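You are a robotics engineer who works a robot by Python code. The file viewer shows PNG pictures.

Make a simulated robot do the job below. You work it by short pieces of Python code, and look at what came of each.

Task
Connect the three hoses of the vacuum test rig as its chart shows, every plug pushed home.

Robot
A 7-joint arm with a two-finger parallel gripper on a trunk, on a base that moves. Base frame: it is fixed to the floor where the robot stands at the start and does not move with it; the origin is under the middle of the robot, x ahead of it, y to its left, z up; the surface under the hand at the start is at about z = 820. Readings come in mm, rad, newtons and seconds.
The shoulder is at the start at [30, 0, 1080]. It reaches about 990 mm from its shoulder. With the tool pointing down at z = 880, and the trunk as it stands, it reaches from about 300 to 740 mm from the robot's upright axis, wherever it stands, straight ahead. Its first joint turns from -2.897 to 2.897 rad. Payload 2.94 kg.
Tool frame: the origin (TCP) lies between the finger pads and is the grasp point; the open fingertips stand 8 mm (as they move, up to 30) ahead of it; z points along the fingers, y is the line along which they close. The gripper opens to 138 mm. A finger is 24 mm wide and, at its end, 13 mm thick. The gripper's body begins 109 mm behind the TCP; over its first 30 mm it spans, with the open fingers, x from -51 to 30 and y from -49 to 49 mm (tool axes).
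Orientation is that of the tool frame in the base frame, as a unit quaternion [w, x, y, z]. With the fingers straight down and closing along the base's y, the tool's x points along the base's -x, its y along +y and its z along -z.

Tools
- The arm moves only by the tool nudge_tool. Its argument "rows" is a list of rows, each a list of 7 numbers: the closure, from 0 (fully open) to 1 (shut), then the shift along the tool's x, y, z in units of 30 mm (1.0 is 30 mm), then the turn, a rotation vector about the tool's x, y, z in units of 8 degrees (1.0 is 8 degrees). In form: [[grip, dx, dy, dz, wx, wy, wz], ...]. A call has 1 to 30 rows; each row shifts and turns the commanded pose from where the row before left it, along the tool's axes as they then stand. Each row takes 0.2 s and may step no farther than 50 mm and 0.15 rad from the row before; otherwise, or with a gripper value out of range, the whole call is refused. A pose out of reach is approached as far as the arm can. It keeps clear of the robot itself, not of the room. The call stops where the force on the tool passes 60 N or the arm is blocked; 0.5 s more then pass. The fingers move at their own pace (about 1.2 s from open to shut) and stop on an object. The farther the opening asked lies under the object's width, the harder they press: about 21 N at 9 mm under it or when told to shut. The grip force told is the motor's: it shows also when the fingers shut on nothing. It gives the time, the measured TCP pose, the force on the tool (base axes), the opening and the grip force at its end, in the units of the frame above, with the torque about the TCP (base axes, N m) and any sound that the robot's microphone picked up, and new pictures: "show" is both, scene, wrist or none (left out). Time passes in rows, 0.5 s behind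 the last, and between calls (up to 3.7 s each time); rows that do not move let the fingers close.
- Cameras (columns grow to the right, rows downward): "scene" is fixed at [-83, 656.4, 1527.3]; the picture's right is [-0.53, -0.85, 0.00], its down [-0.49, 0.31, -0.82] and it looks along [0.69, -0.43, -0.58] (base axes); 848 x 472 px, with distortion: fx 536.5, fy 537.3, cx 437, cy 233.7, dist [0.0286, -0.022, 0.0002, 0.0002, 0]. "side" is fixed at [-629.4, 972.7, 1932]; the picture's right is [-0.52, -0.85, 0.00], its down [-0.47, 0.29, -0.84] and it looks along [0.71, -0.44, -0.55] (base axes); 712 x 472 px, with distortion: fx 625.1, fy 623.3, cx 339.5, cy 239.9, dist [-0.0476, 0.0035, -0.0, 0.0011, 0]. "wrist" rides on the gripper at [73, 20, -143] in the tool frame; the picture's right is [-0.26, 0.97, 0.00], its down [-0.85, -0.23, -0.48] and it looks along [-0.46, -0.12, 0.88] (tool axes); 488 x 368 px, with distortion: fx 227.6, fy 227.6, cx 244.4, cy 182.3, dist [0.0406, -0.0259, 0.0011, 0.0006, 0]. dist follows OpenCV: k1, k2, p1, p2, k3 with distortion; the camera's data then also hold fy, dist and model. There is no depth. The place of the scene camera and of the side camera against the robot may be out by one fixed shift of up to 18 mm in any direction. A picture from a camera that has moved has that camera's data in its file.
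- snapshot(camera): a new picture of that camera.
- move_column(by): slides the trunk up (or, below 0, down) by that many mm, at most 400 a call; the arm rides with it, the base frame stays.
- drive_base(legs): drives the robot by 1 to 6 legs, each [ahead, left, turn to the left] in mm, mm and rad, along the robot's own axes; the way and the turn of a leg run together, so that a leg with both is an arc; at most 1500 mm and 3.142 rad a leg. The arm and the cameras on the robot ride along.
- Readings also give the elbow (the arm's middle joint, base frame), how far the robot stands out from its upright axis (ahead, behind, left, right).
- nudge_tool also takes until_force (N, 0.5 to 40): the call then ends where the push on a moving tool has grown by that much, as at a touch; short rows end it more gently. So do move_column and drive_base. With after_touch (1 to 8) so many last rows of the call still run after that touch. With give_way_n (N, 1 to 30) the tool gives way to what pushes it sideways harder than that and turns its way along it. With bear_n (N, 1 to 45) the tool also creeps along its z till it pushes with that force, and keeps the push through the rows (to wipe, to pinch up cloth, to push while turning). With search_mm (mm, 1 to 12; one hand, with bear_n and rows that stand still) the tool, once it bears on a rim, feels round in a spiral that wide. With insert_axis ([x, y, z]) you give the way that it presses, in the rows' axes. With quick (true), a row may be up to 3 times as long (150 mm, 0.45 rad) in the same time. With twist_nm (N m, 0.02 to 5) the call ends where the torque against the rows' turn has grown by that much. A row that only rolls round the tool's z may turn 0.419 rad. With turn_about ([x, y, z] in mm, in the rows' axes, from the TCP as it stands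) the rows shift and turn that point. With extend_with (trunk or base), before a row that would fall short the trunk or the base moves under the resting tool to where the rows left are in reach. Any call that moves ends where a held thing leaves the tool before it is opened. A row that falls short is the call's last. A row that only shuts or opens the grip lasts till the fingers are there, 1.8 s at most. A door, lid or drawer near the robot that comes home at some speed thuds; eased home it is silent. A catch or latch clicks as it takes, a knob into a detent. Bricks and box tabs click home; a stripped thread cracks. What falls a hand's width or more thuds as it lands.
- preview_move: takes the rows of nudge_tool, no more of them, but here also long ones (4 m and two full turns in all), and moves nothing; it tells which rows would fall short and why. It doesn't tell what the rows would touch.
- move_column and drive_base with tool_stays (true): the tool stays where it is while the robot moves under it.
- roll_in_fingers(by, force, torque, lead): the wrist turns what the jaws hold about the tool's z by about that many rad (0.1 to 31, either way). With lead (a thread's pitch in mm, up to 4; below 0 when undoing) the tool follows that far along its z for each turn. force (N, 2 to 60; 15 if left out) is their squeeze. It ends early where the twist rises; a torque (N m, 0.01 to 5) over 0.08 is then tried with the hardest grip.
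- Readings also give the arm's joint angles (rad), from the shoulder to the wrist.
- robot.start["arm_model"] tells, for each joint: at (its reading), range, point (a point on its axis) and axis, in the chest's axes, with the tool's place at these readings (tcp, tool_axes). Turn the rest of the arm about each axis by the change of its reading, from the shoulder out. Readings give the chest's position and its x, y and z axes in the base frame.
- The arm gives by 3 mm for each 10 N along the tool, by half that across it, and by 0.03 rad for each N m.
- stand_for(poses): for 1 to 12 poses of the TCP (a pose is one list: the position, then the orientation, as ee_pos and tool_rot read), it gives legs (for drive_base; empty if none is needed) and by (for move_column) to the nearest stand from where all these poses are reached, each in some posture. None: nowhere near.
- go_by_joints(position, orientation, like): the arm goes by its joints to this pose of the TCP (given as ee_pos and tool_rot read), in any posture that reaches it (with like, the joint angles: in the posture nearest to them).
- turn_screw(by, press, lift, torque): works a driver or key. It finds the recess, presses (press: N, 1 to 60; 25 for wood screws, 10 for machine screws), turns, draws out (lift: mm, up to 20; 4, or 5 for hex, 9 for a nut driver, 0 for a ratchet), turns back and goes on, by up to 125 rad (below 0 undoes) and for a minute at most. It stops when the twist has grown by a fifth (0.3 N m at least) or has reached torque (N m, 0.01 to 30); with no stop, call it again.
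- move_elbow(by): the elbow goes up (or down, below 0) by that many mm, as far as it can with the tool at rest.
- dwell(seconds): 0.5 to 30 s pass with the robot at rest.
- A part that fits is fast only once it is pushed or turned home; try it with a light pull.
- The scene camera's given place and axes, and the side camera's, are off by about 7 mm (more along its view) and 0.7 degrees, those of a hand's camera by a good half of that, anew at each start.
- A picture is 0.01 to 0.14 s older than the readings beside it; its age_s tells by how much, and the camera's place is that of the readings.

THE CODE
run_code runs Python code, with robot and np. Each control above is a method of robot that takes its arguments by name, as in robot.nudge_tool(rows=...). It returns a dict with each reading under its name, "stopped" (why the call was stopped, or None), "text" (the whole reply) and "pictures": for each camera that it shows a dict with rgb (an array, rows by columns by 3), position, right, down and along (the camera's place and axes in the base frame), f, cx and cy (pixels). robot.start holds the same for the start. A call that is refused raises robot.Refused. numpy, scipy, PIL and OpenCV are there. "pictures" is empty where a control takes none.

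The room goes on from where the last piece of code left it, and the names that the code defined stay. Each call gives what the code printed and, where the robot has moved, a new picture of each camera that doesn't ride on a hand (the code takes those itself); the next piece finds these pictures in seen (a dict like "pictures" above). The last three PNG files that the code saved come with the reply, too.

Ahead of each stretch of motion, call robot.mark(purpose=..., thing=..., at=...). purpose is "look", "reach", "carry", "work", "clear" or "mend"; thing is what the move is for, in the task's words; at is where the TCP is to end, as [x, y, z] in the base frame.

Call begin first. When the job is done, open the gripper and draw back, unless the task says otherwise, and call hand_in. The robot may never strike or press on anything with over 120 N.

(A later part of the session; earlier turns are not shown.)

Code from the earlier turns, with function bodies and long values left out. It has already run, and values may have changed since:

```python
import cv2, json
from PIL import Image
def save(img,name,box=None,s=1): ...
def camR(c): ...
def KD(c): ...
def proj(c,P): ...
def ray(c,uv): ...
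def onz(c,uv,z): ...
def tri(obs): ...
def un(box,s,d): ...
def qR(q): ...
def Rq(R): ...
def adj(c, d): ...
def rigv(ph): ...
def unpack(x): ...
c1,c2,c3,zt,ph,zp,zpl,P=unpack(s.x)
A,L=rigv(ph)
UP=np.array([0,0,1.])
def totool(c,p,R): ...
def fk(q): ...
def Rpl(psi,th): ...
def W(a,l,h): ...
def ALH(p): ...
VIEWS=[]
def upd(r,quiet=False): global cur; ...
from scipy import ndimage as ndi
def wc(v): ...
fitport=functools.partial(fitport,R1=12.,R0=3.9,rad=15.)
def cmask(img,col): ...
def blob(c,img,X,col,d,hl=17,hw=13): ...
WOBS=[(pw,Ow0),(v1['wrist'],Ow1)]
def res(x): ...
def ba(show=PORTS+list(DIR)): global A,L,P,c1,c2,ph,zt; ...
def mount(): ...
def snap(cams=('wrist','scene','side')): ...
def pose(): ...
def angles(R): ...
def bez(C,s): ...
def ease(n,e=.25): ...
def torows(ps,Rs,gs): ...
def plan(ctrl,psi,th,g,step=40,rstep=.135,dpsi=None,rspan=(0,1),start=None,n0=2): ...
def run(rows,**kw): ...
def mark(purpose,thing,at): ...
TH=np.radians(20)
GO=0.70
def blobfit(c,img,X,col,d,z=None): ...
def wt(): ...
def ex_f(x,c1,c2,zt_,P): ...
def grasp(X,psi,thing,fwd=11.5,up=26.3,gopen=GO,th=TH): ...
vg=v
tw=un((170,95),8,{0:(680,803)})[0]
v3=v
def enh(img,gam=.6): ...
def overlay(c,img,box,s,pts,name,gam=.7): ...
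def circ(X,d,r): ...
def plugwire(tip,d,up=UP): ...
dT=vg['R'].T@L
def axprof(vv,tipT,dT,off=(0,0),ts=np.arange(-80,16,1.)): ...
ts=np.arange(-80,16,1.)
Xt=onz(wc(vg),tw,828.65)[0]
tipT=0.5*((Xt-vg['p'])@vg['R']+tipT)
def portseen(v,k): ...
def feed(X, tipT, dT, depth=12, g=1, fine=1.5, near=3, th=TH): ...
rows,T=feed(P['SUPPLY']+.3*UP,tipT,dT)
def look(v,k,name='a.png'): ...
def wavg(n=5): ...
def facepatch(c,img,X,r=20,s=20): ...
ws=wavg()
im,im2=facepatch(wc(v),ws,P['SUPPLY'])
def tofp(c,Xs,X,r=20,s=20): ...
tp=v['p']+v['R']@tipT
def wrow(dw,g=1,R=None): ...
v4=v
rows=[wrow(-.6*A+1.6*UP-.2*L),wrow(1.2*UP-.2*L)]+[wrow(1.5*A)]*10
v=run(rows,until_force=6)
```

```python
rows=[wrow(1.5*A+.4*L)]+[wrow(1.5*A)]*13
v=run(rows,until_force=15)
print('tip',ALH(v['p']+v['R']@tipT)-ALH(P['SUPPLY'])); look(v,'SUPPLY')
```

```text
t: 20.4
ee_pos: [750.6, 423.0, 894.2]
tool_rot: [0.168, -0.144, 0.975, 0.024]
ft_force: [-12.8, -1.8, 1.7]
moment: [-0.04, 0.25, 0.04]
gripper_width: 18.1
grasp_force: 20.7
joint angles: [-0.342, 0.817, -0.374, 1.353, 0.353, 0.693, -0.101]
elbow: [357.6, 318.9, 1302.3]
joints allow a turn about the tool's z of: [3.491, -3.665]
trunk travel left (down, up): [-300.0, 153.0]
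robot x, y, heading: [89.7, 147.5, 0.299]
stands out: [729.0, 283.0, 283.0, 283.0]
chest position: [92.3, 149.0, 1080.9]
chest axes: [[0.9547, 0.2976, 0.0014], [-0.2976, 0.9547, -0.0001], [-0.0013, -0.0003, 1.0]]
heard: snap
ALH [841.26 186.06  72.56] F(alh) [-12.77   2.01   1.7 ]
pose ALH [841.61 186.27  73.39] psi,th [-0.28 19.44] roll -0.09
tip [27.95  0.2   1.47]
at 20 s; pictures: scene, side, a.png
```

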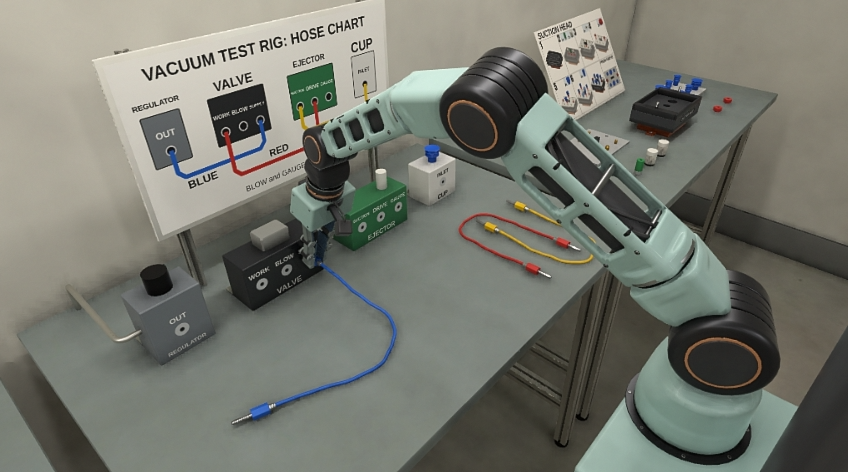

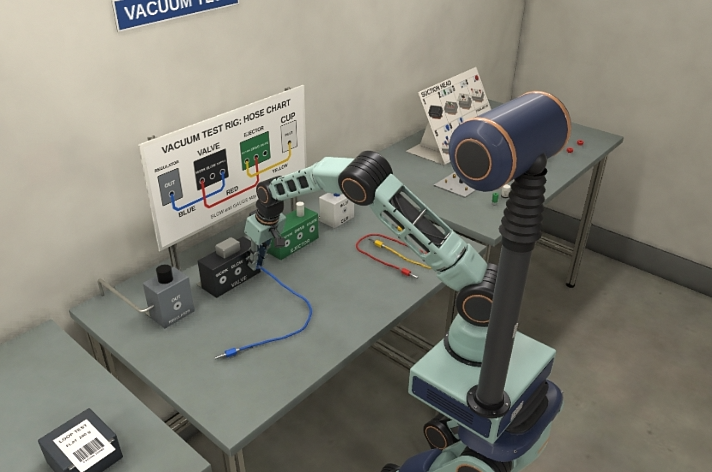

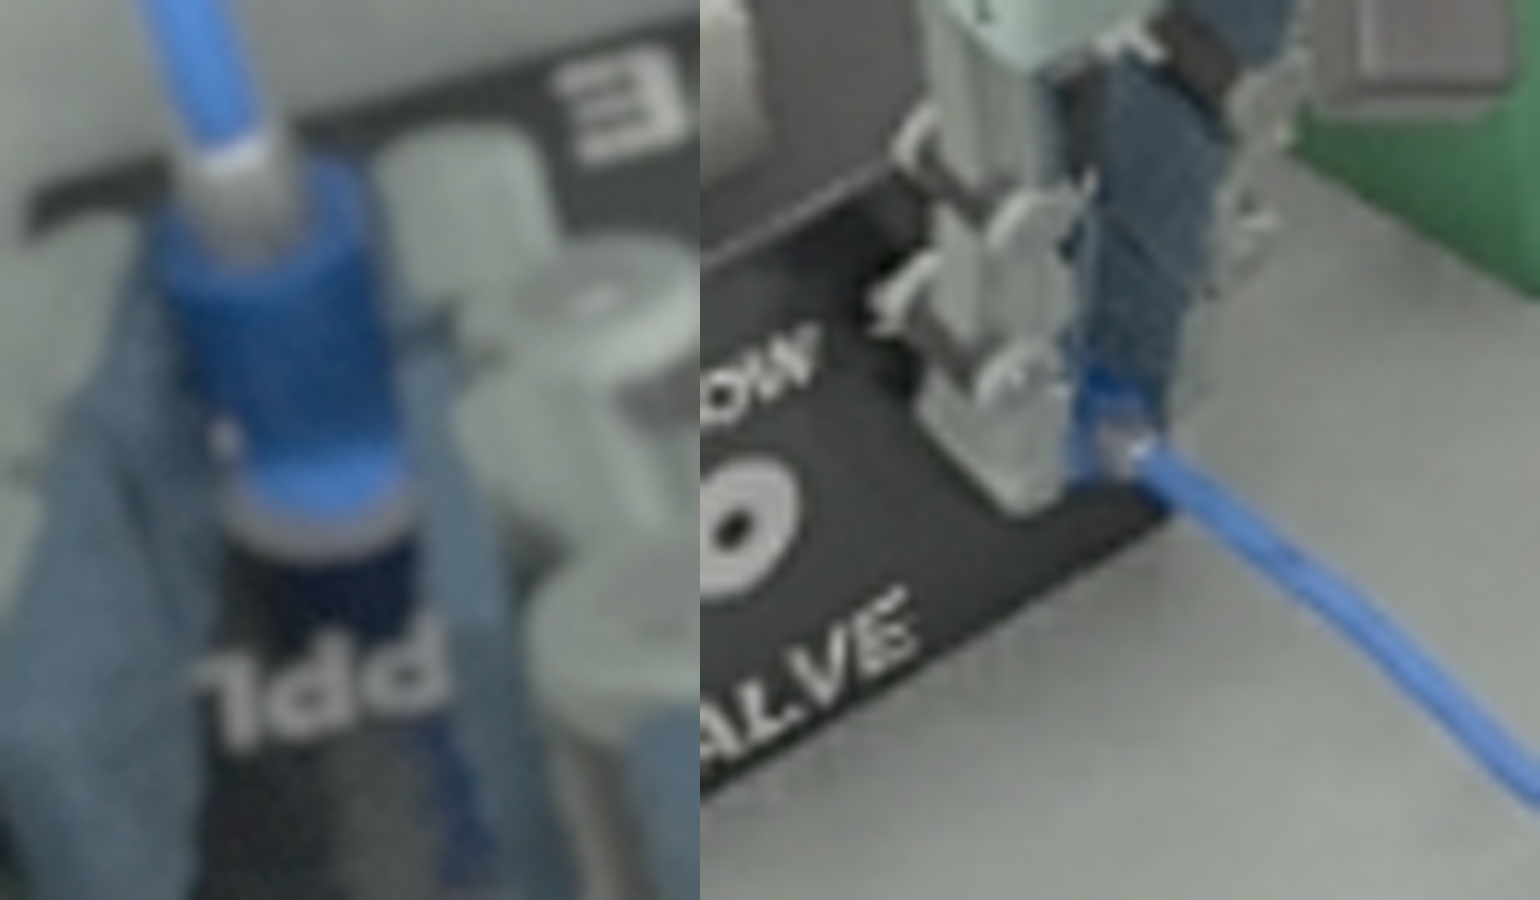

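```python
vh=v
rows=[wrow(-2.6*A)]*3+[wrow(0*A)]*2
v=run(rows)
print('tip',ALH(v['p']+v['R']@tipT)-ALH(P['SUPPLY'])); look(v,'SUPPLY')
```

```text
t: 21.5
ee_pos: [750.1, 422.9, 894.1]
tool_rot: [0.176, -0.143, 0.973, 0.026]
ft_force: [2.7, 2.8, -1.5]
mean force: [2.05, 2.74, -1.61]
moment: [0.06, -0.02, 0.08]
gripper_width: 18.1
grasp_force: 21.3
joint angles: [-0.347, 0.799, -0.374, 1.388, 0.354, 0.654, -0.105]
elbow: [354.8, 317.0, 1309.6]
joints allow a turn about the tool's z of: [3.491, -3.665]
trunk travel left (down, up): [-300.0, 153.0]
robot x, y, heading: [89.8, 147.5, 0.299]
stands out: [729.0, 283.0, 283.0, 283.0]
chest position: [94.5, 149.3, 1078.8]
chest axes: [[0.9547, 0.2975, -0.0005], [-0.2975, 0.9547, -0.0002], [0.0004, 0.0003, 1.0]]
ALH [840.75 186.11  72.46] F(alh) [ 3.4   1.89 -1.5 ]
pose ALH [841.35 186.09  73.29] psi,th [-0.26 20.53] roll -0.05
tip [28.16  0.06  2.38]
at 22 s; pictures: scene, side, a.png
```

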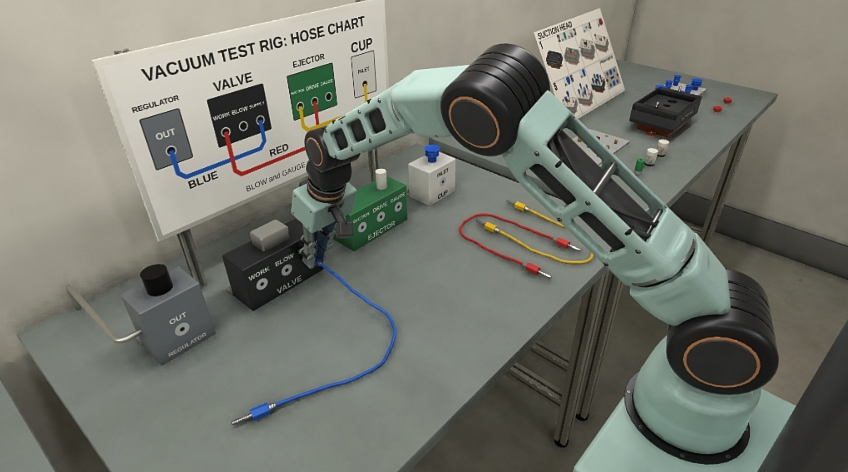

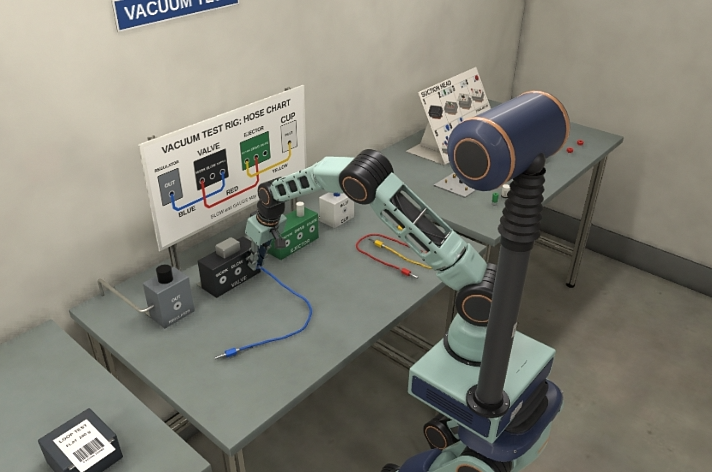

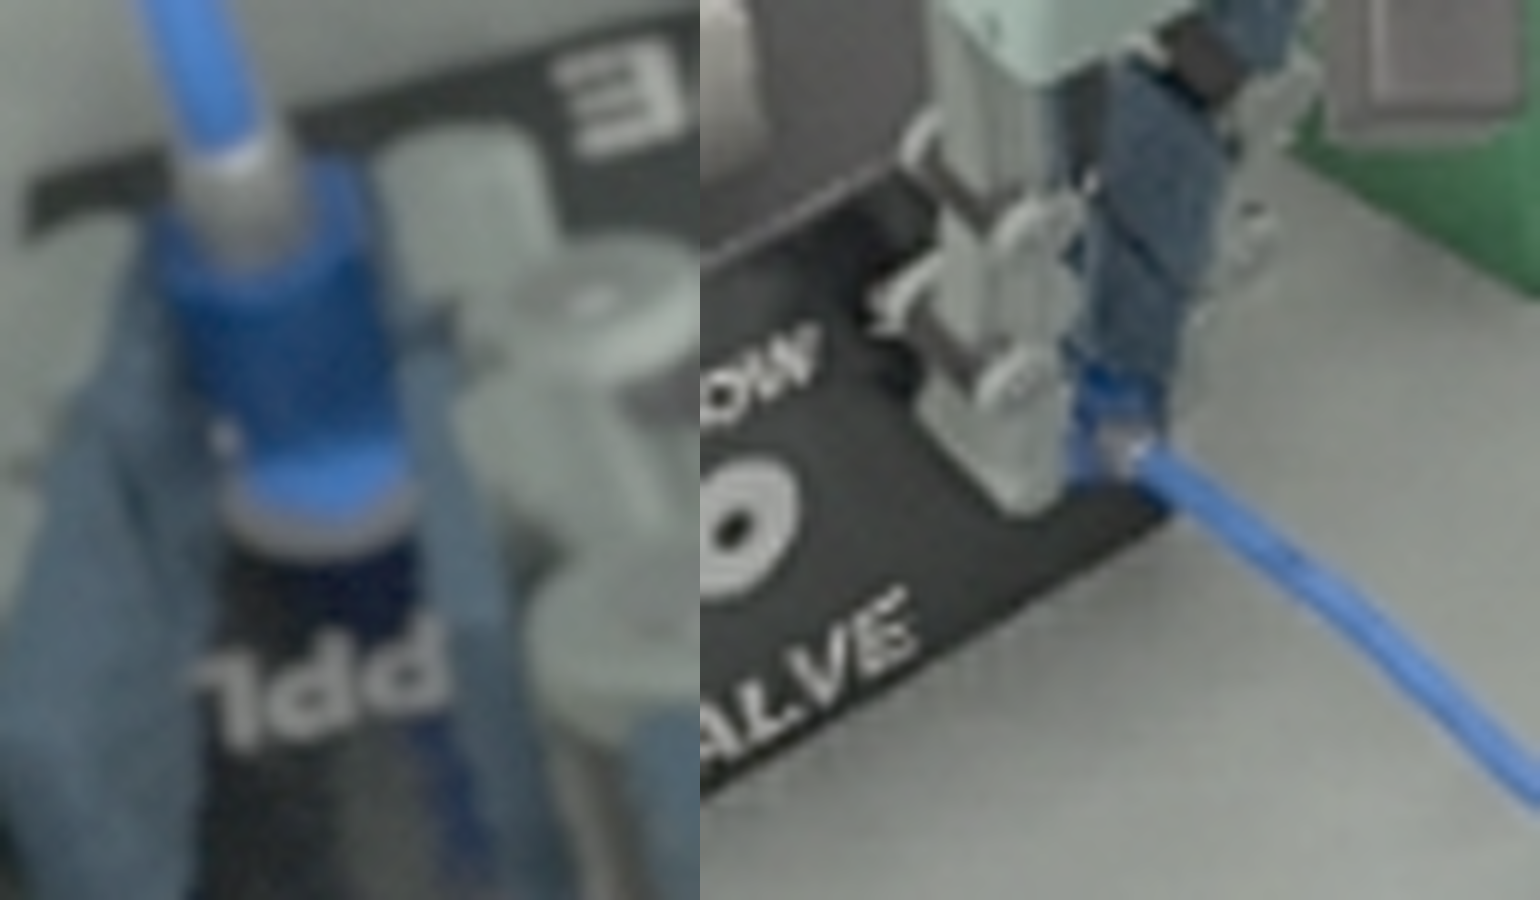

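```python
ZP=828.7
def topview(c,img,a0,l0,r=60,s=8,z=None,grid=True,gam=.8,ra=None):
    z=ZP if z is None else z; ra=ra or r
    ll,aa=np.meshgrid(l0-np.arange(-r,r,1/s),a0-np.arange(-ra,ra,1/s))
    uv=proj(c,aa.reshape(-1,1)*A+ll.reshape(-1,1)*L+z*UP)
    im=cv2.remap(enh(img,gam),uv[:,0].reshape(ll.shape).astype(np.float32),uv[:,1].reshape(ll.shape).astype(np.float32),cv2.INTER_CUBIC).copy()
    if grid:
        stp=20 if r<150 else 100
        for a in range(int(np.ceil((a0-ra)/stp)*stp),int(a0+ra),stp):
            y=int((a0+ra-a)*s); cv2.line(im,(0,y),(12,y),(255,255,255),1); cv2.putText(im,str(a),(14,y+4),0,.45,(255,255,255),1)
            for l in range(int(np.ceil((l0-r)/stp)*stp),int(l0+r),stp): cv2.circle(im,(int((l0+r-l)*s),y),1,(255,255,255),-1)
        for l in range(int(np.ceil((l0-r)/stp)*stp),int(l0+r),stp):
            x=int((l0+r-l)*s); cv2.putText(im,str(l),(x-14,14),0,.45,(255,255,255),1)
    return im
def dvec(psi): return np.cos(psi)*A+np.sin(psi)*L
def plugfit(c,img,col,a0,l0,psi0,z=None,verbose=True):
    # fit the silhouette of hex body + first 45 mm of hose to the colour mask
    z=ZP if z is None else z
    m=cmask(img,col); X0=a0*A+l0*L+z*UP; d0=dvec(psi0); n0=np.cross(UP,d0)
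    box=proj(c,[X0+i*d0+j*n0 for i in(-50,28) for j in(-22,22)])
    x0,y0=np.maximum(np.floor(box.min(0)-2).astype(int),0); x1,y1=np.ceil(box.max(0)+3).astype(int); x1=min(x1,m.shape[1]); y1=min(y1,m.shape[0])
    M=np.zeros(m.shape,np.uint8); cv2.fillConvexPoly(M,cv2.convexHull(box.astype(np.int32)),1); M=M[y0:y1,x0:x1]>0
    sub=m[y0:y1,x0:x1]; top=np.percentile(sub[M],97); bg=np.median(sub[M]); sub=np.clip((sub-bg)/(.75*(top-bg)),0,1)
    S=6
    def rend(p):
        X=p[0]*A+p[1]*L+z*UP; d=dvec(p[2]); n=np.cross(UP,d); im=np.zeros(((y1-y0)*S,(x1-x0)*S),np.uint8)
        for t0,t1,r,k in((13,-13,9,6),(-22,-50,3,12)):
            pts=proj(c,[X+t*d+r*(np.cos(q)*UP+np.sin(q)*n) for t in(t0,t1) for q in np.arange(k)*2*np.pi/k])
            cv2.fillConvexPoly(im,cv2.convexHull((((pts-[x0,y0]+.5)*S-.5)*16).astype(np.int32)),255,cv2.LINE_AA,4)
        return ndi.gaussian_filter(im.astype(float)/255,.7*S).reshape(y1-y0,S,x1-x0,S).mean((1,3))
    from scipy.optimize import minimize
    f=lambda q:((rend([q[0],q[1],np.radians(q[2])])-sub)[M]**2).sum()
    q0=np.array([a0,l0,np.degrees(psi0)]); o=minimize(f,q0,method='Nelder-Mead',options=dict(initial_simplex=[q0,q0+[3,0,0],q0+[0,3,0],q0+[0,0,6]],xatol=.05,fatol=.01))
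    if verbose: print(col,'a,l,psi',o.x,'err',round(o.fun,1))
    return o.x
def drawplug(im,q,a0,l0,r=60,s=8):
    d=np.array([np.cos(np.radians(q[2])),np.sin(np.radians(q[2]))]); n=np.array([-d[1],d[0]])
    f=lambda t,u:(int((l0+r-(q[1]+t*d[1]+u*n[1]))*s),int((a0+r-(q[0]+t*d[0]+u*n[0]))*s))
    cv2.polylines(im,[np.array([f(13,8),f(13,-8),f(-13,-8),f(-13,8)])],True,(255,255,255),1); cv2.line(im,f(13,0),f(43,0),(0,255,0),1); return im
X=ALH(onz(c1,(260,412),ZP)[0]); print(X)
q=plugfit(c1,v['scene']['rgb'],'b',X[0],X[1],np.radians(70)); q_=plugfit(c2,v['side']['rgb'],'b',q[0],q[1],np.radians(q[2]))
Image.fromarray(np.hstack([drawplug(topview(c1,v['scene']['rgb'],q[0],q[1],s=6),q,q[0],q[1],s=6),drawplug(topview(c2,v['side']['rgb'],q[0],q[1],s=6),q,q[0],q[1],s=6)])).save('a.png')
save(v['wrist']['rgb'],'b.png',None,2)
```

```text
[657.92 447.14   7.06]
b a,l,psi [660.39 445.76  69.82] err 4.3
b a,l,psi [660.19 444.83  68.83] err 1.1
at 22 s; pictures: a.png, b.png
```

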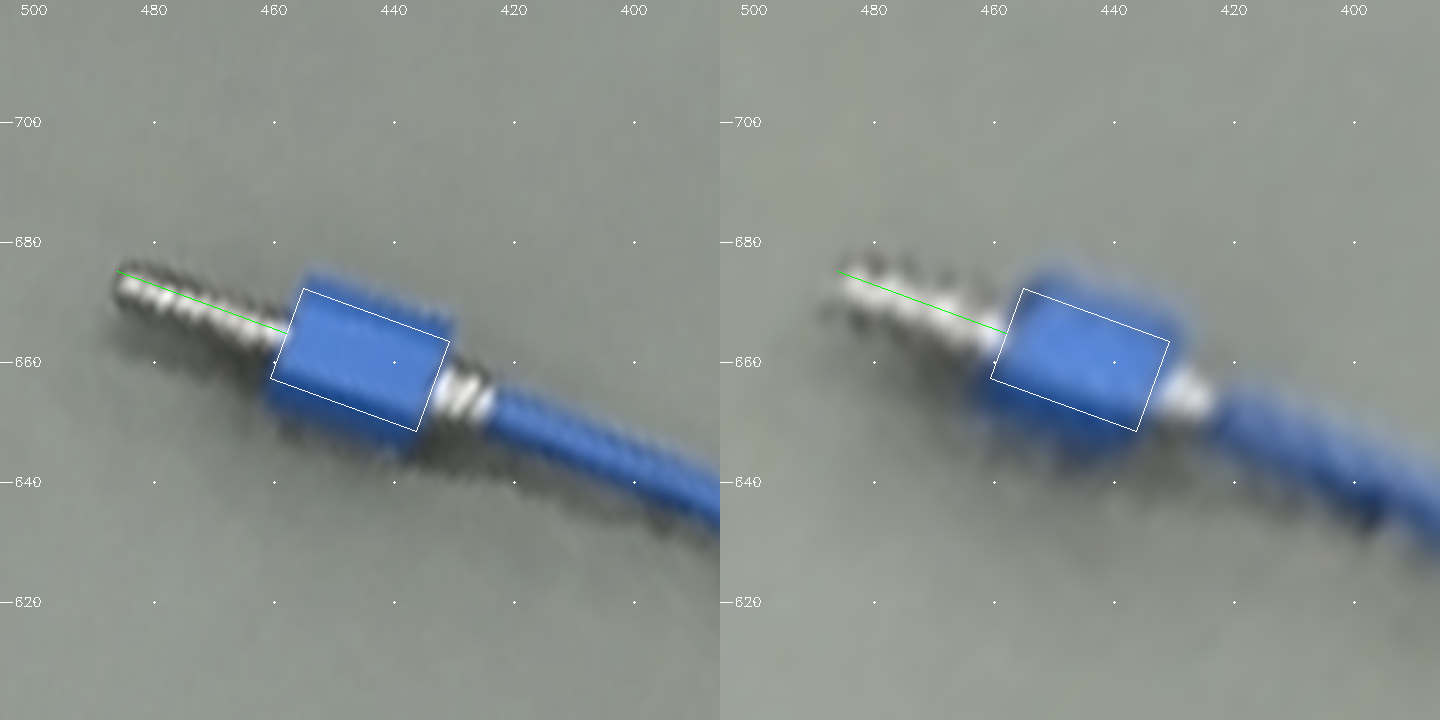

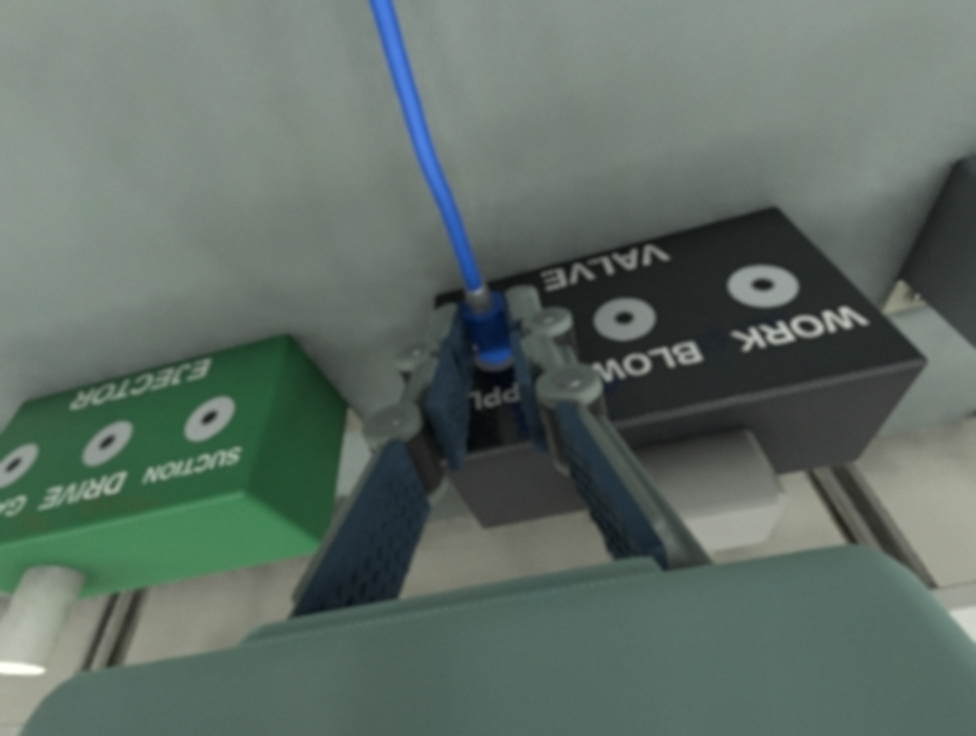

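```python
def release(thing,gopen=GO,back=(6,14,22)):
    p,R=pose(); rows=[[gopen,0,0,0,0,0,0]]+[[gopen,0.1*b/30,0,-b/30,0,0,0] for b in back]
    mark('clear',thing,p+R@np.array([.1,0,-1])*sum(back)); return run(rows)
def pregrasp(q,thing,via,dpsi=None,dist=38,gopen=GO,rspan=(0,.92),go=True,th=TH):
    psi=np.radians(q[2]); Rg=Rpl(psi,th); T=q[0]*A+q[1]*L+ZP*UP-11.5*dvec(psi)+25.5*UP; pre=T-Rg[:,2]*dist
    rows=plan(via+[pre-Rg[:,2]*60,pre],psi,th,gopen,dpsi=dpsi,rspan=rspan); pv=robot.preview_move(rows=rows[:30])['text']; print(len(rows),pv)
    if go and 'every row' in pv and len(rows)<=30:
        mark('reach',thing,T); return run(rows)
    return rows
v=release('blue hose plug in valve SUPPLY'); vr=v
qb2=[660.1,445.8,71]
p,R=pose()
v=pregrasp(qb2,'second blue hose plug',[p-R[:,2]*40-20*A])
save(enh(vr['wrist']['rgb']),'a.png',(190,100,310,220),8)
save(v['wrist']['rgb'],'b.png',None,2)
qw=plugfit(wc(v),v['wrist']['rgb'],'b',qb2[0],qb2[1],np.radians(qb2[2]))
Image.fromarray(drawplug(topview(wc(v),v['wrist']['rgb'],qw[0],qw[1],s=6),qw,qw[0],qw[1],s=6)).save('c.png')
```

```text
t: 23.6
ee_pos: [731.0, 415.9, 933.9]
tool_rot: [0.174, -0.142, 0.974, 0.026]
ft_force: [-0.6, 0.5, 0.7]
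moment: [0.0, 0.05, -0.03]
gripper_width: 40.8
grasp_force: 0.0
joint angles: [-0.372, 0.702, -0.393, 1.447, 0.326, 0.7, -0.093]
elbow: [330.9, 309.6, 1334.2]
joints allow a turn about the tool's z of: [3.491, -3.665]
trunk travel left (down, up): [-300.0, 154.0]
robot x, y, heading: [89.7, 147.5, 0.299]
stands out: [709.0, 283.0, 283.0, 283.0]
chest position: [94.1, 149.0, 1078.8]
chest axes: [[0.9547, 0.2976, -0.0001], [-0.2976, 0.9547, -0.0001], [0.0, 0.0001, 1.0]]
ALH [820.44 184.97 112.26] F(alh) [-0.43  0.65  0.7 ]
pose ALH [821.18 185.45 111.94] psi,th [-0.34 20.32] roll 0.13
13 every row is in reach
t: 26.7
ee_pos: [500.8, 592.2, 891.3]
tool_rot: [0.124, -0.684, 0.709, 0.119]
ft_force: [0.3, 0.0, 0.2]
moment: [-0.02, 0.01, -0.02]
gripper_width: 40.8
grasp_force: 0.0
joint angles: [-0.347, 0.588, 0.12, 1.735, 0.318, 0.6, -1.037]
elbow: [300.2, 299.5, 1359.9]
joints allow a turn about the tool's z of: [4.538, -2.967]
trunk travel left (down, up): [-300.0, 154.0]
robot x, y, heading: [89.7, 147.5, 0.299]
stands out: [561.0, 283.0, 333.0, 283.0]
chest position: [94.4, 149.3, 1079.9]
chest axes: [[0.9547, 0.2976, 0.0001], [-0.2976, 0.9547, 0.0001], [-0.0001, -0.0001, 1.0]]
ALH [651.56 420.68  69.66] F(alh) [ 0.29 -0.09  0.2 ]
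pose ALH [653.35 420.89  69.9 ] psi,th [70.96 19.8 ] roll 0.02
b a,l,psi [660.38 447.24  71.12] err 87.1
at 27 s; pictures: scene, side, a.png, b.png, c.png
```

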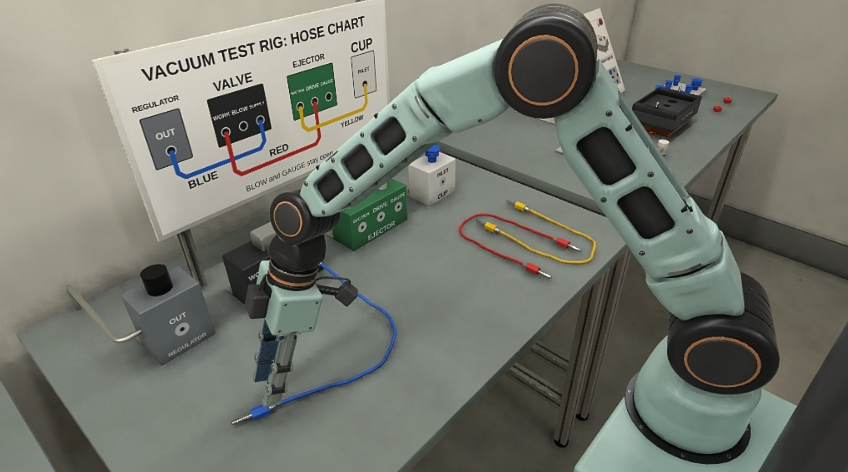

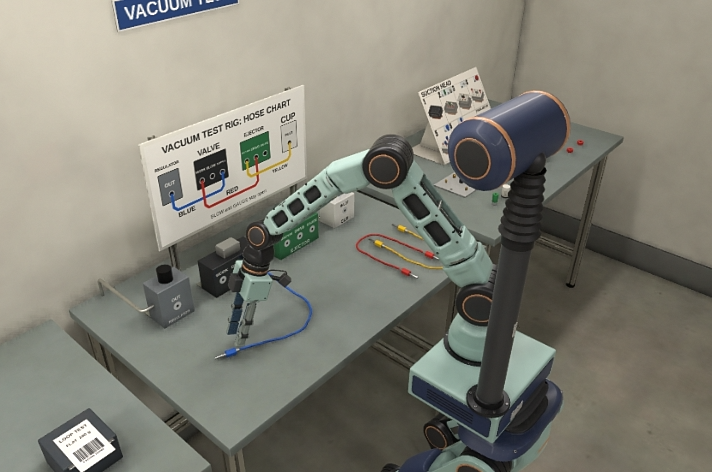

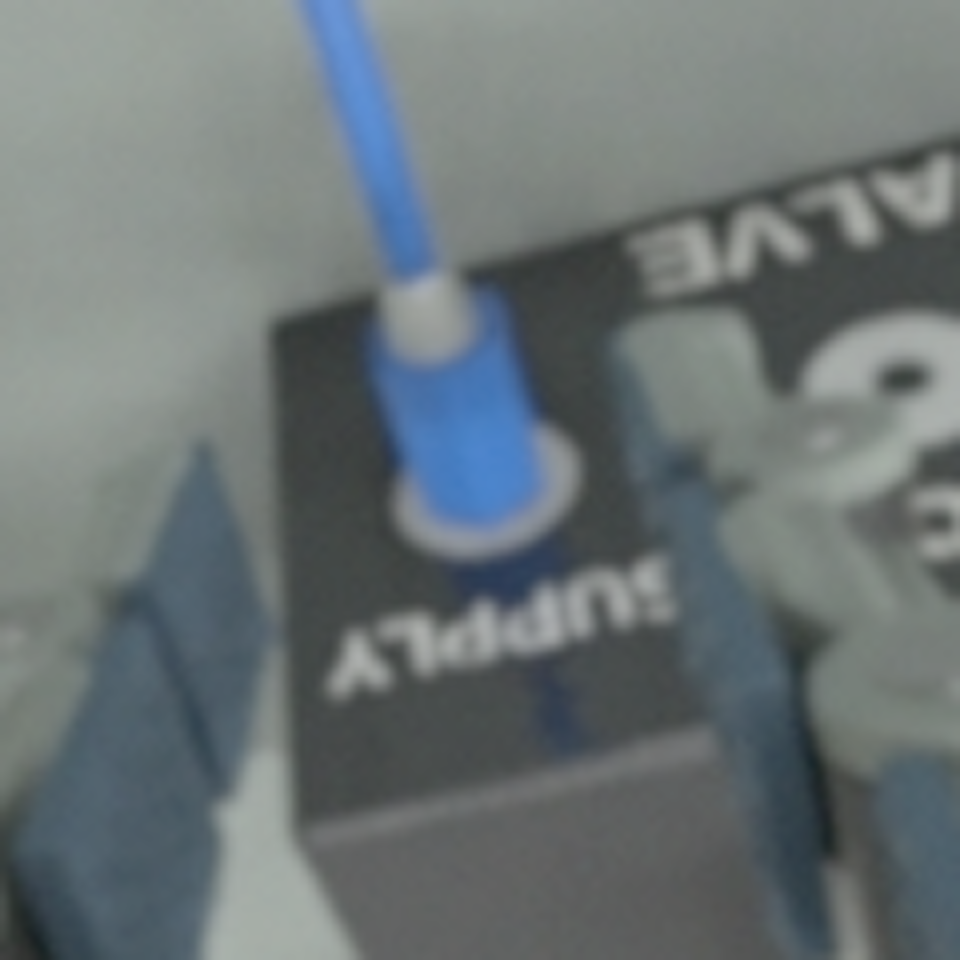

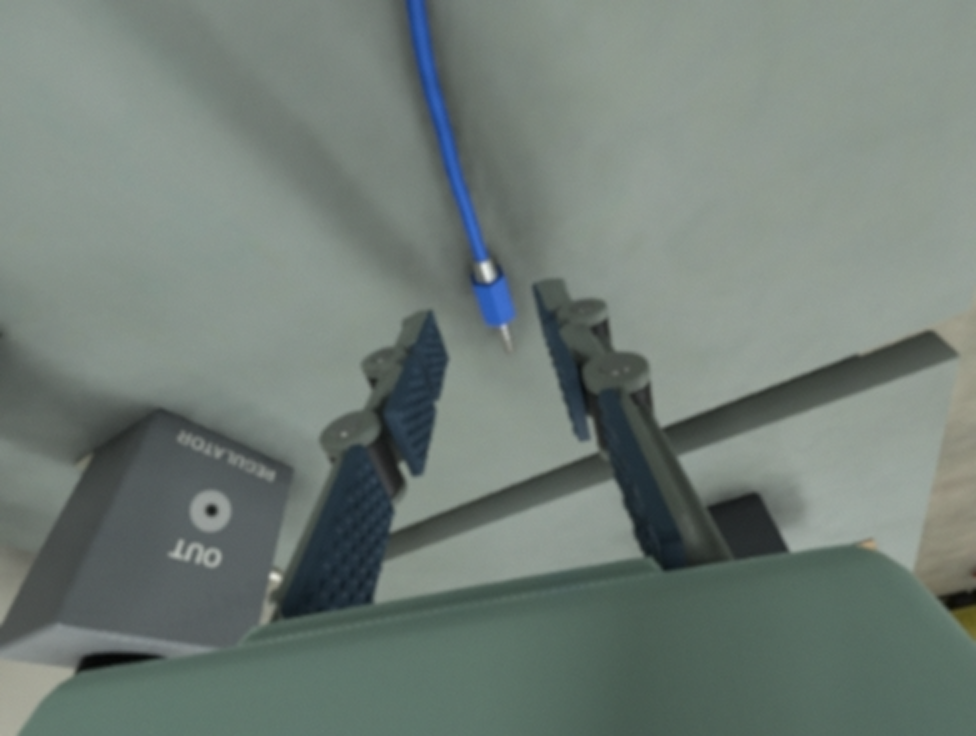

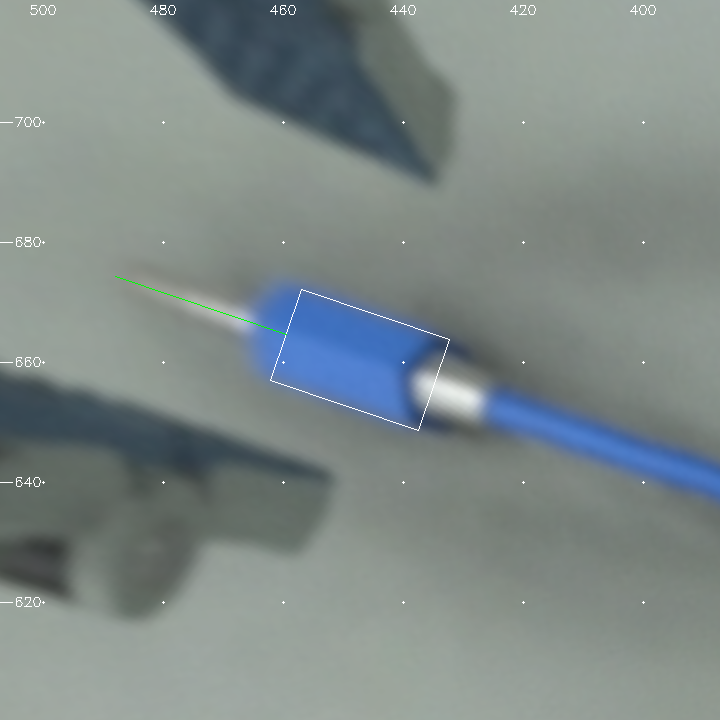

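```python
uv,p_,e=fitport(wc(v),v['wrist']['rgb'],P['OUT']); print('OUT seen',p_,e); WOBS.append((v['wrist'],{'OUT':uv}))
Xp=660.3*A+446.6*L+ZP*UP
v=grasp(Xp,np.radians(71.1),'second blue hose plug',fwd=11.5,up=26.0)
def edges(vv):
    ts=np.arange(-80,0,.25); pr=axprof(vv,tipT,dT,ts=ts); ch=np.maximum(pr[:,2]-pr[:,0],pr[:,0]-pr[:,2])
    def cross(i0,i1):
        seg=ch[(ts>=i0)&(ts<=i1)]; t=ts[(ts>=i0)&(ts<=i1)]; lv=(seg[:12].max()+seg.min())/2; j=np.argmax(seg<lv); return t[j]
    return cross(-72,-58),cross(-31,-12)
def inhand(v,Xp,psi):
    return (Xp+43.5*dvec(psi)-v['p'])@v['R'],v['R'].T@dvec(psi)
print(inhand(v,Xp,np.radians(71.1)),tipT,dT,edges(vg),edges(v))
save(np.hstack([enh(vv['wrist']['rgb'],.7)[130:220,215:285] for vv in(vg,v)]),'a.png',None,10)
```

```text
OUT seen [0.43 0.35 0.99] 0.11166566088597903
target [656.57 435.72  33.06] 5
t: 28.4
ee_pos: [498.3, 607.5, 852.1]
tool_rot: [0.123, -0.684, 0.709, 0.12]
ft_force: [-0.2, -0.4, -1.3]
mean force: [-0.07, 0.33, -0.07]
moment: [-0.03, -0.01, -0.02]
gripper_width: 17.9
grasp_force: 20.4
joint angles: [-0.368, 0.677, 0.129, 1.712, 0.318, 0.529, -1.03]
elbow: [317.0, 318.6, 1340.7]
joints allow a turn about the tool's z of: [4.538, -2.967]
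trunk travel left (down, up): [-300.0, 154.0]
robot x, y, heading: [89.7, 147.5, 0.299]
stands out: [564.0, 283.0, 345.0, 283.0]
chest position: [94.4, 149.4, 1079.9]
chest axes: [[0.9547, 0.2976, 0.0], [-0.2976, 0.9547, 0.0], [0.0, 0.0, 1.0]]
ALH [653.63 436.04  30.46] F(alh) [-0.31 -0.32 -1.3 ]
pose ALH [654.32 436.66  31.01] psi,th [71.02 19.75] roll 0.12
(array([-43.53,  -2.41,  41.07]), array([-0.94,  0.  ,  0.34])) [-41.9   -0.25  41.38] [-0.94  0.01  0.34] (np.float64(-63.25), np.float64(-20.75)) (np.float64(-63.5), np.float64(-21.0))
at 28 s; pictures: scene, side, a.png
```

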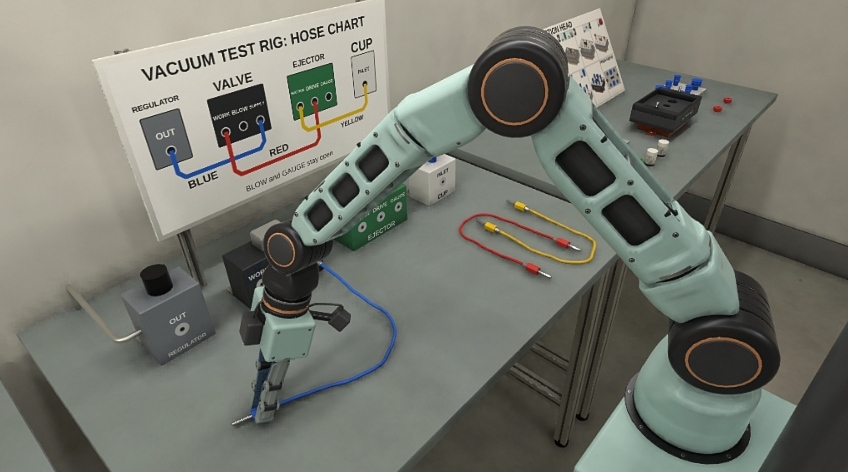

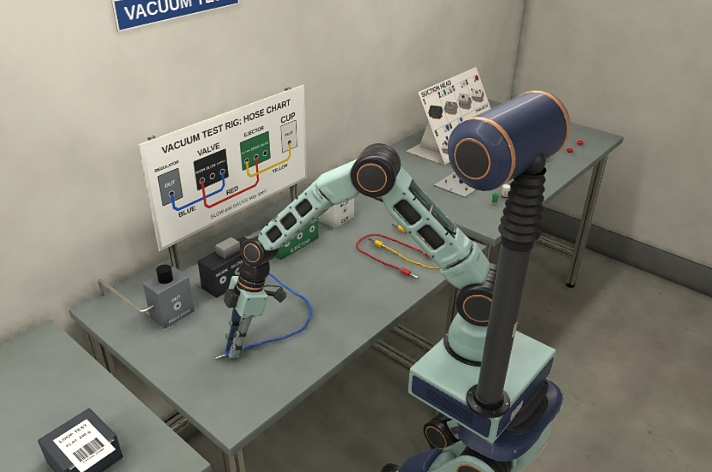

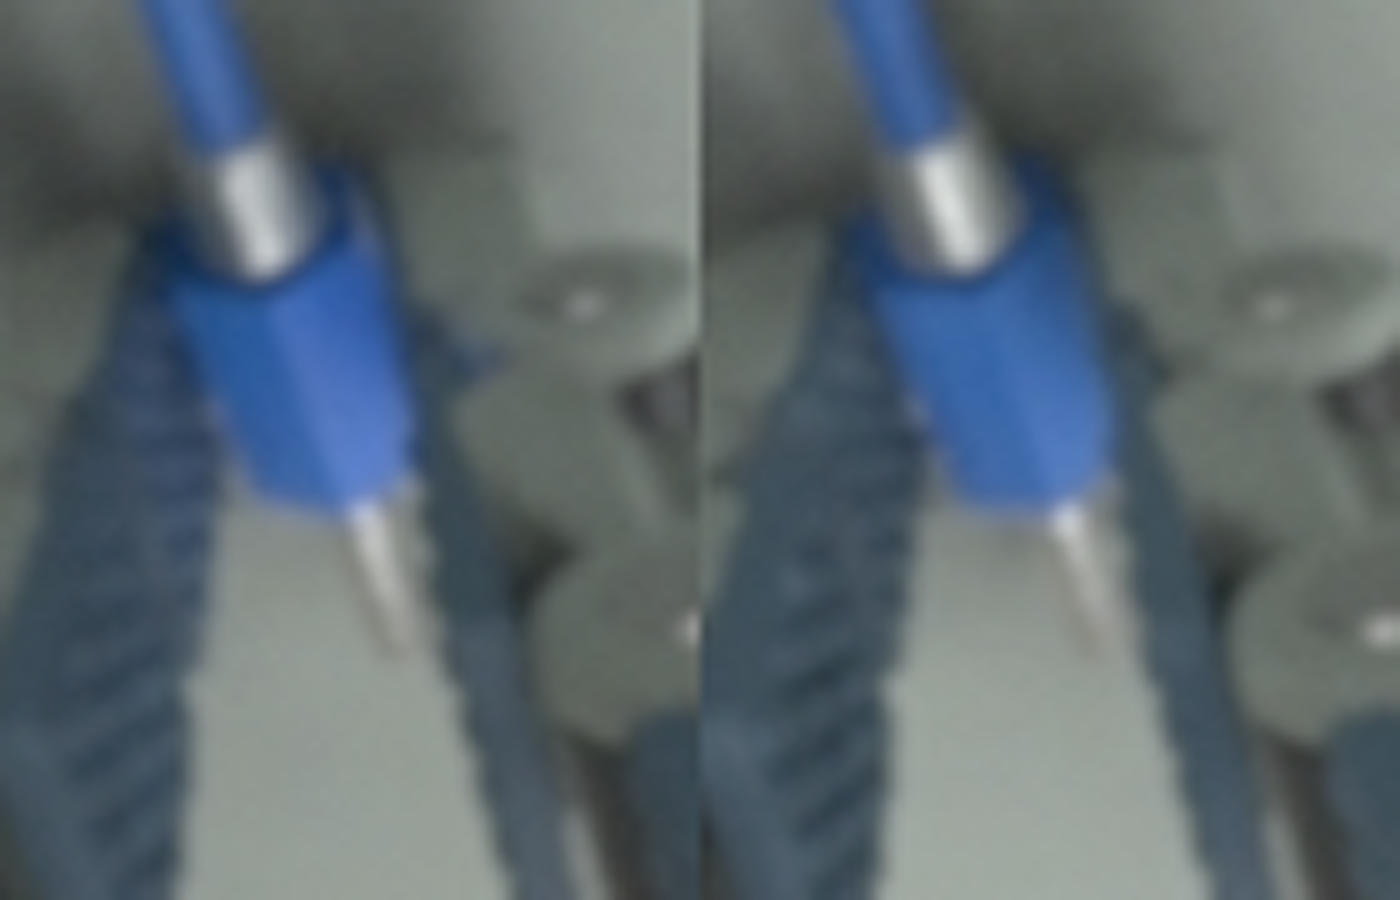

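```python
vg2=v
idx=[i for i,w_ in enumerate(VIEWS) if w_ is v4][0]
for vv in [v3]+VIEWS[idx:idx+4]:
    off=np.mean([fitport(wc(vv),vv['wrist']['rgb'],P[k],rad=14)[1][:2] for k in('BLOW','SUCTION')],0)
    X=P['SUPPLY']+off[0]*L+off[1]*UP; tp=vv['p']+vv['R']@tipT
    print(off,'tip-port seen',ALH(tp)-ALH(X))
```

```text
[-0.   -0.07] tip-port seen [-21.68  -1.18   2.88]
[ 1.01 -0.36] tip-port seen [-1.23 -0.64 -0.91]
[0.63 0.22] tip-port seen [12.61 -1.14  1.8 ]
[0.92 0.08] tip-port seen [27.95 -0.71  1.38]
[1.   0.56] tip-port seen [28.16 -0.94  1.82]
at 28 s; pictures: none, as the robot has not moved
```

```python
Ri=Rpl(0,TH); tipE0=tipT+Ri.T@(1.2*A+.5*L-1.6*UP); print(tipE0)
GM=np.zeros((368,488),np.uint8)
poly=np.array([(240,690),(438,690),(465,800),(495,900),(520,1000),(200,1000),(205,900)])/10+[215,130]
cv2.fillPoly(GM,[np.round(poly-.5).astype(np.int32)],1); GM=GM>0
def portseen(v,k,img=None):
    c=wc(v); img=wavg(3) if img is None else img
    uv,p_,e=fitport(c,img,P[k],rad=14.5,mask=GM); X=P[k]+p_[0]*L+p_[1]*UP
    im,im2=facepatch(c,img,X,r=20,s=15); Image.fromarray(im2).save('p.png'); print(k,'seen offset',p_,round(e,2)); return X
portseen(v3,'SUPPLY',v3['wrist']['rgb'])
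def carry(k,tipE,via,thing,dpsi=None,rspan=(.08,.85),stand=24,step=30,go=True):
    Ri=Rpl(0,TH); T=P[k]-stand*A-Ri@tipE
    rows=plan(via+[T-45*A+3*UP,T-20*A,T],0,TH,1,step=step,rspan=rspan,dpsi=dpsi)
    pv=robot.preview_move(rows=rows[:30])['text']; print(len(rows),pv)
    if go and 'every row' in pv and len(rows)<=30:
        mark('carry',thing,T); return run(rows)
    return rows
p,R=pose(); tipE=tipE0+Ri.T@(.6*UP-.3*A)*.5
v=carry('OUT',tipE,[p+55*UP],'blue hose plug to regulator OUT',step=22)
X=portseen(v,'OUT'); print('tip-port',ALH(v['p']+v['R']@tipE)-ALH(X),edges(v))
for k in('WORK','BLOW'): print(k,fitport(wc(v),v['wrist']['rgb'],P[k],rad=14)[1:])
save(v['wrist']['rgb'],'a.png',None,2)
```

```text
[-42.48   0.25  43.3 ]
SUPPLY seen offset [ 0.04 -0.05  0.96] 0.14
16 every row is in reach
t: 32.2
ee_pos: [622.1, 660.6, 894.5]
tool_rot: [0.173, -0.147, 0.973, 0.027]
ft_force: [0.7, 0.4, -0.5]
moment: [-0.04, -0.01, 0.03]
gripper_width: 17.9
grasp_force: 20.8
joint angles: [-0.843, 0.949, -0.546, 1.166, 0.347, 0.813, 0.37]
elbow: [267.0, 432.1, 1266.5]
joints allow a turn about the tool's z of: [2.967, -4.014]
trunk travel left (down, up): [-300.0, 154.0]
robot x, y, heading: [89.7, 147.5, 0.299]
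stands out: [678.0, 283.0, 378.0, 283.0]
chest position: [94.4, 149.4, 1079.5]
chest axes: [[0.9547, 0.2976, 0.0], [-0.2976, 0.9547, 0.0], [0.0, 0.0, 1.0]]
ALH [787.53 450.78  72.86] F(alh) [ 0.79  0.18 -0.5 ]
pose ALH [788.99 450.02  72.8 ] psi,th [ 0.25 20.21] roll 0.25
OUT seen offset [0.09 0.69 0.96] 0.2
tip-port [-23.1   -0.02  -0.86] (np.float64(-67.25), np.float64(-21.0))
WORK (array([0.71, 0.76, 0.86]), np.float64(0.1517955198700591))
BLOW (array([0.94, 0.69, 0.92]), np.float64(0.12296040351330836))
at 32 s; pictures: scene, side, p.png, a.png
```

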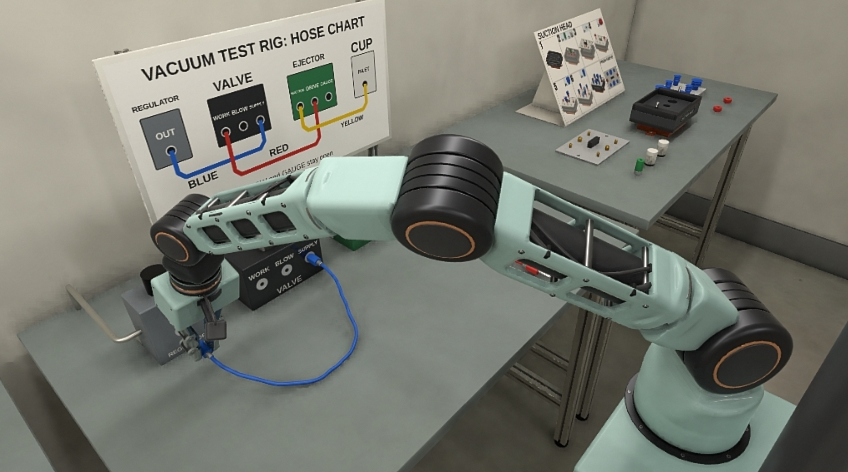

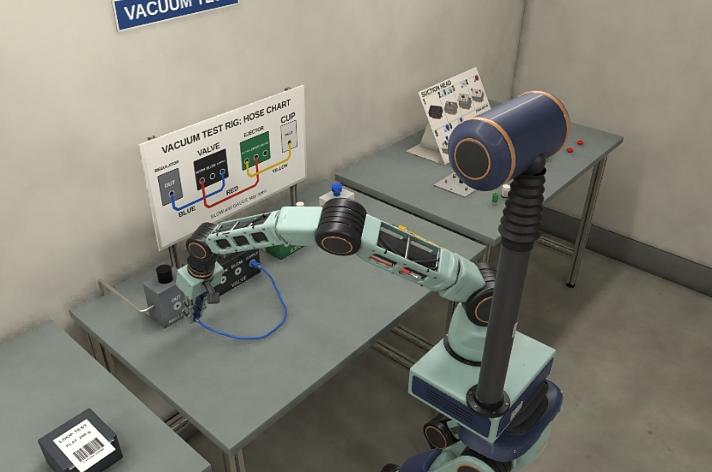

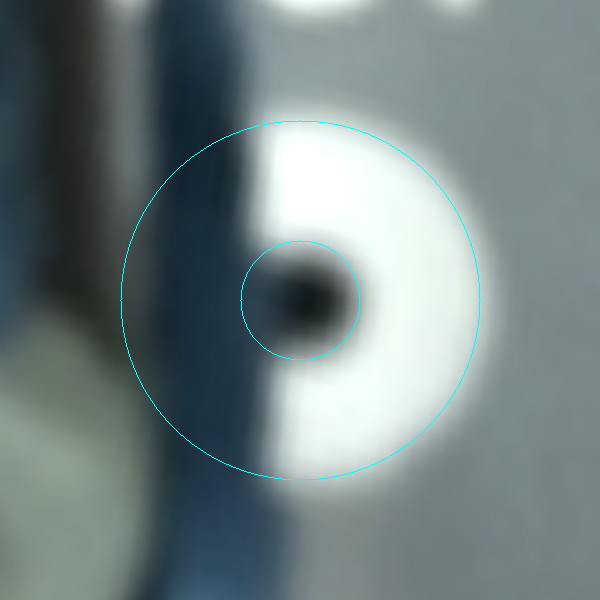

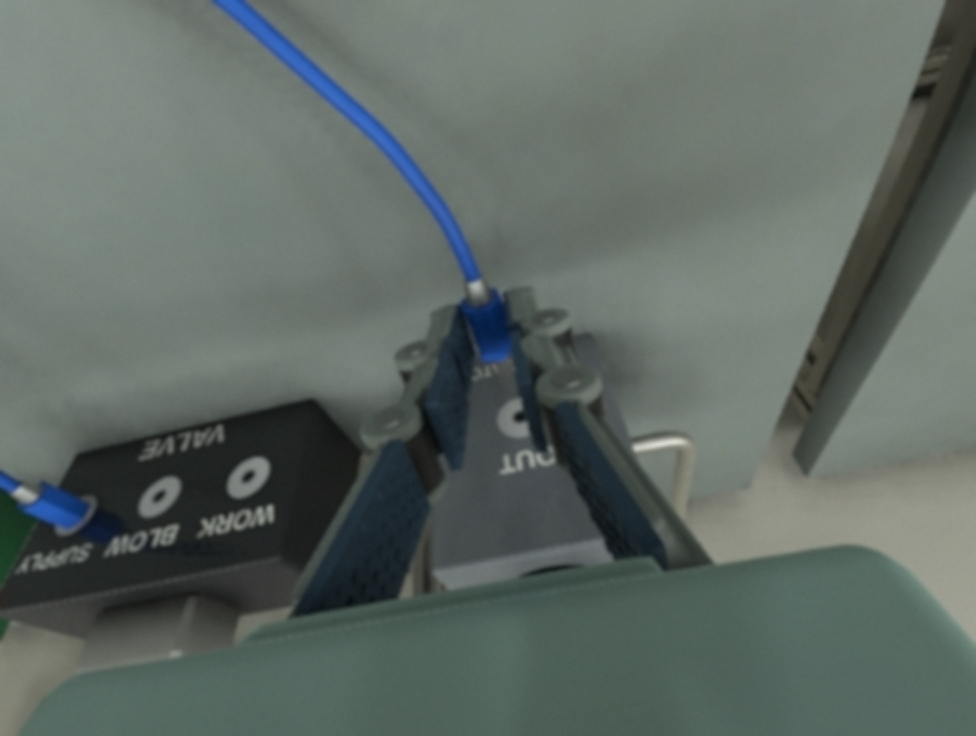

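```python
save(np.hstack([enh(vv['wrist']['rgb'],.7)[125:215,215:275] for vv in(vg2,v3,v)]),'a.png',None,9)
pa,pb=axprof(vg2,tipT,dT),axprof(v,tipT,dT)
for t,a_,b_ in zip(ts,pa,pb):
    if -74<t<-44: print(t,a_.round(),(a_[2]-a_[0]).round(),'|',b_.round(),(b_[2]-b_[0]).round())
save(enh(v['scene']['rgb'],.7),'b.png',(165,315,245,385),12)
```

```text
-73.0 [ 34.  67. 127.] 93.0 | [ 41.  76. 145.] 104.0
-72.0 [ 35.  66. 125.] 91.0 | [ 38.  73. 139.] 101.0
-71.0 [ 35.  65. 123.] 88.0 | [ 38.  71. 135.] 97.0
-70.0 [ 34.  64. 123.] 88.0 | [ 37.  68. 130.] 93.0
-69.0 [ 35.  65. 123.] 88.0 | [ 40.  67. 122.] 82.0
-68.0 [ 34.  65. 124.] 89.0 | [ 58.  79. 121.] 63.0
-67.0 [ 33.  65. 123.] 90.0 | [ 99. 113. 136.] 37.0
-66.0 [ 34.  65. 121.] 87.0 | [141. 150. 157.] 16.0
-65.0 [ 38.  65. 117.] 79.0 | [159. 166. 164.] 5.0
-64.0 [ 57.  77. 116.] 59.0 | [155. 161. 156.] 1.0
-63.0 [ 96. 110. 132.] 36.0 | [145. 151. 145.] 0.0
-62.0 [138. 147. 155.] 17.0 | [133. 139. 133.] 0.0
-61.0 [165. 171. 171.] 6.0 | [118. 123. 118.] 1.0
-60.0 [178. 183. 181.] 3.0 | [102. 107. 105.] 2.0
-59.0 [183. 187. 185.] 2.0 | [88. 93. 91.] 4.0
-58.0 [183. 188. 185.] 2.0 | [75. 80. 80.] 6.0
-57.0 [184. 189. 187.] 3.0 | [64. 71. 74.] 9.0
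-56.0 [178. 184. 182.] 4.0 | [53. 61. 70.] 17.0
-55.0 [172. 178. 176.] 5.0 | [38. 49. 70.] 32.0
-54.0 [171. 177. 176.] 5.0 | [26. 42. 75.] 50.0
-53.0 [160. 166. 167.] 7.0 | [19. 41. 83.] 64.0
-52.0 [135. 142. 148.] 13.0 | [14. 40. 86.] 72.0
-51.0 [ 96. 107. 122.] 25.0 | [11. 38. 83.] 72.0
-50.0 [50. 67. 96.] 45.0 | [10. 36. 80.] 70.0
-49.0 [24. 48. 93.] 69.0 | [ 9. 34. 76.] 67.0
-48.0 [ 25.  55. 113.] 88.0 | [ 9. 34. 74.] 65.0
-47.0 [ 29.  64. 129.] 99.0 | [ 8. 32. 71.] 63.0
-46.0 [ 32.  69. 137.] 105.0 | [ 7. 30. 68.] 62.0
-45.0 [ 33.  71. 140.] 107.0 | [ 6. 30. 67.] 61.0
at 32 s; pictures: a.png, b.png
```

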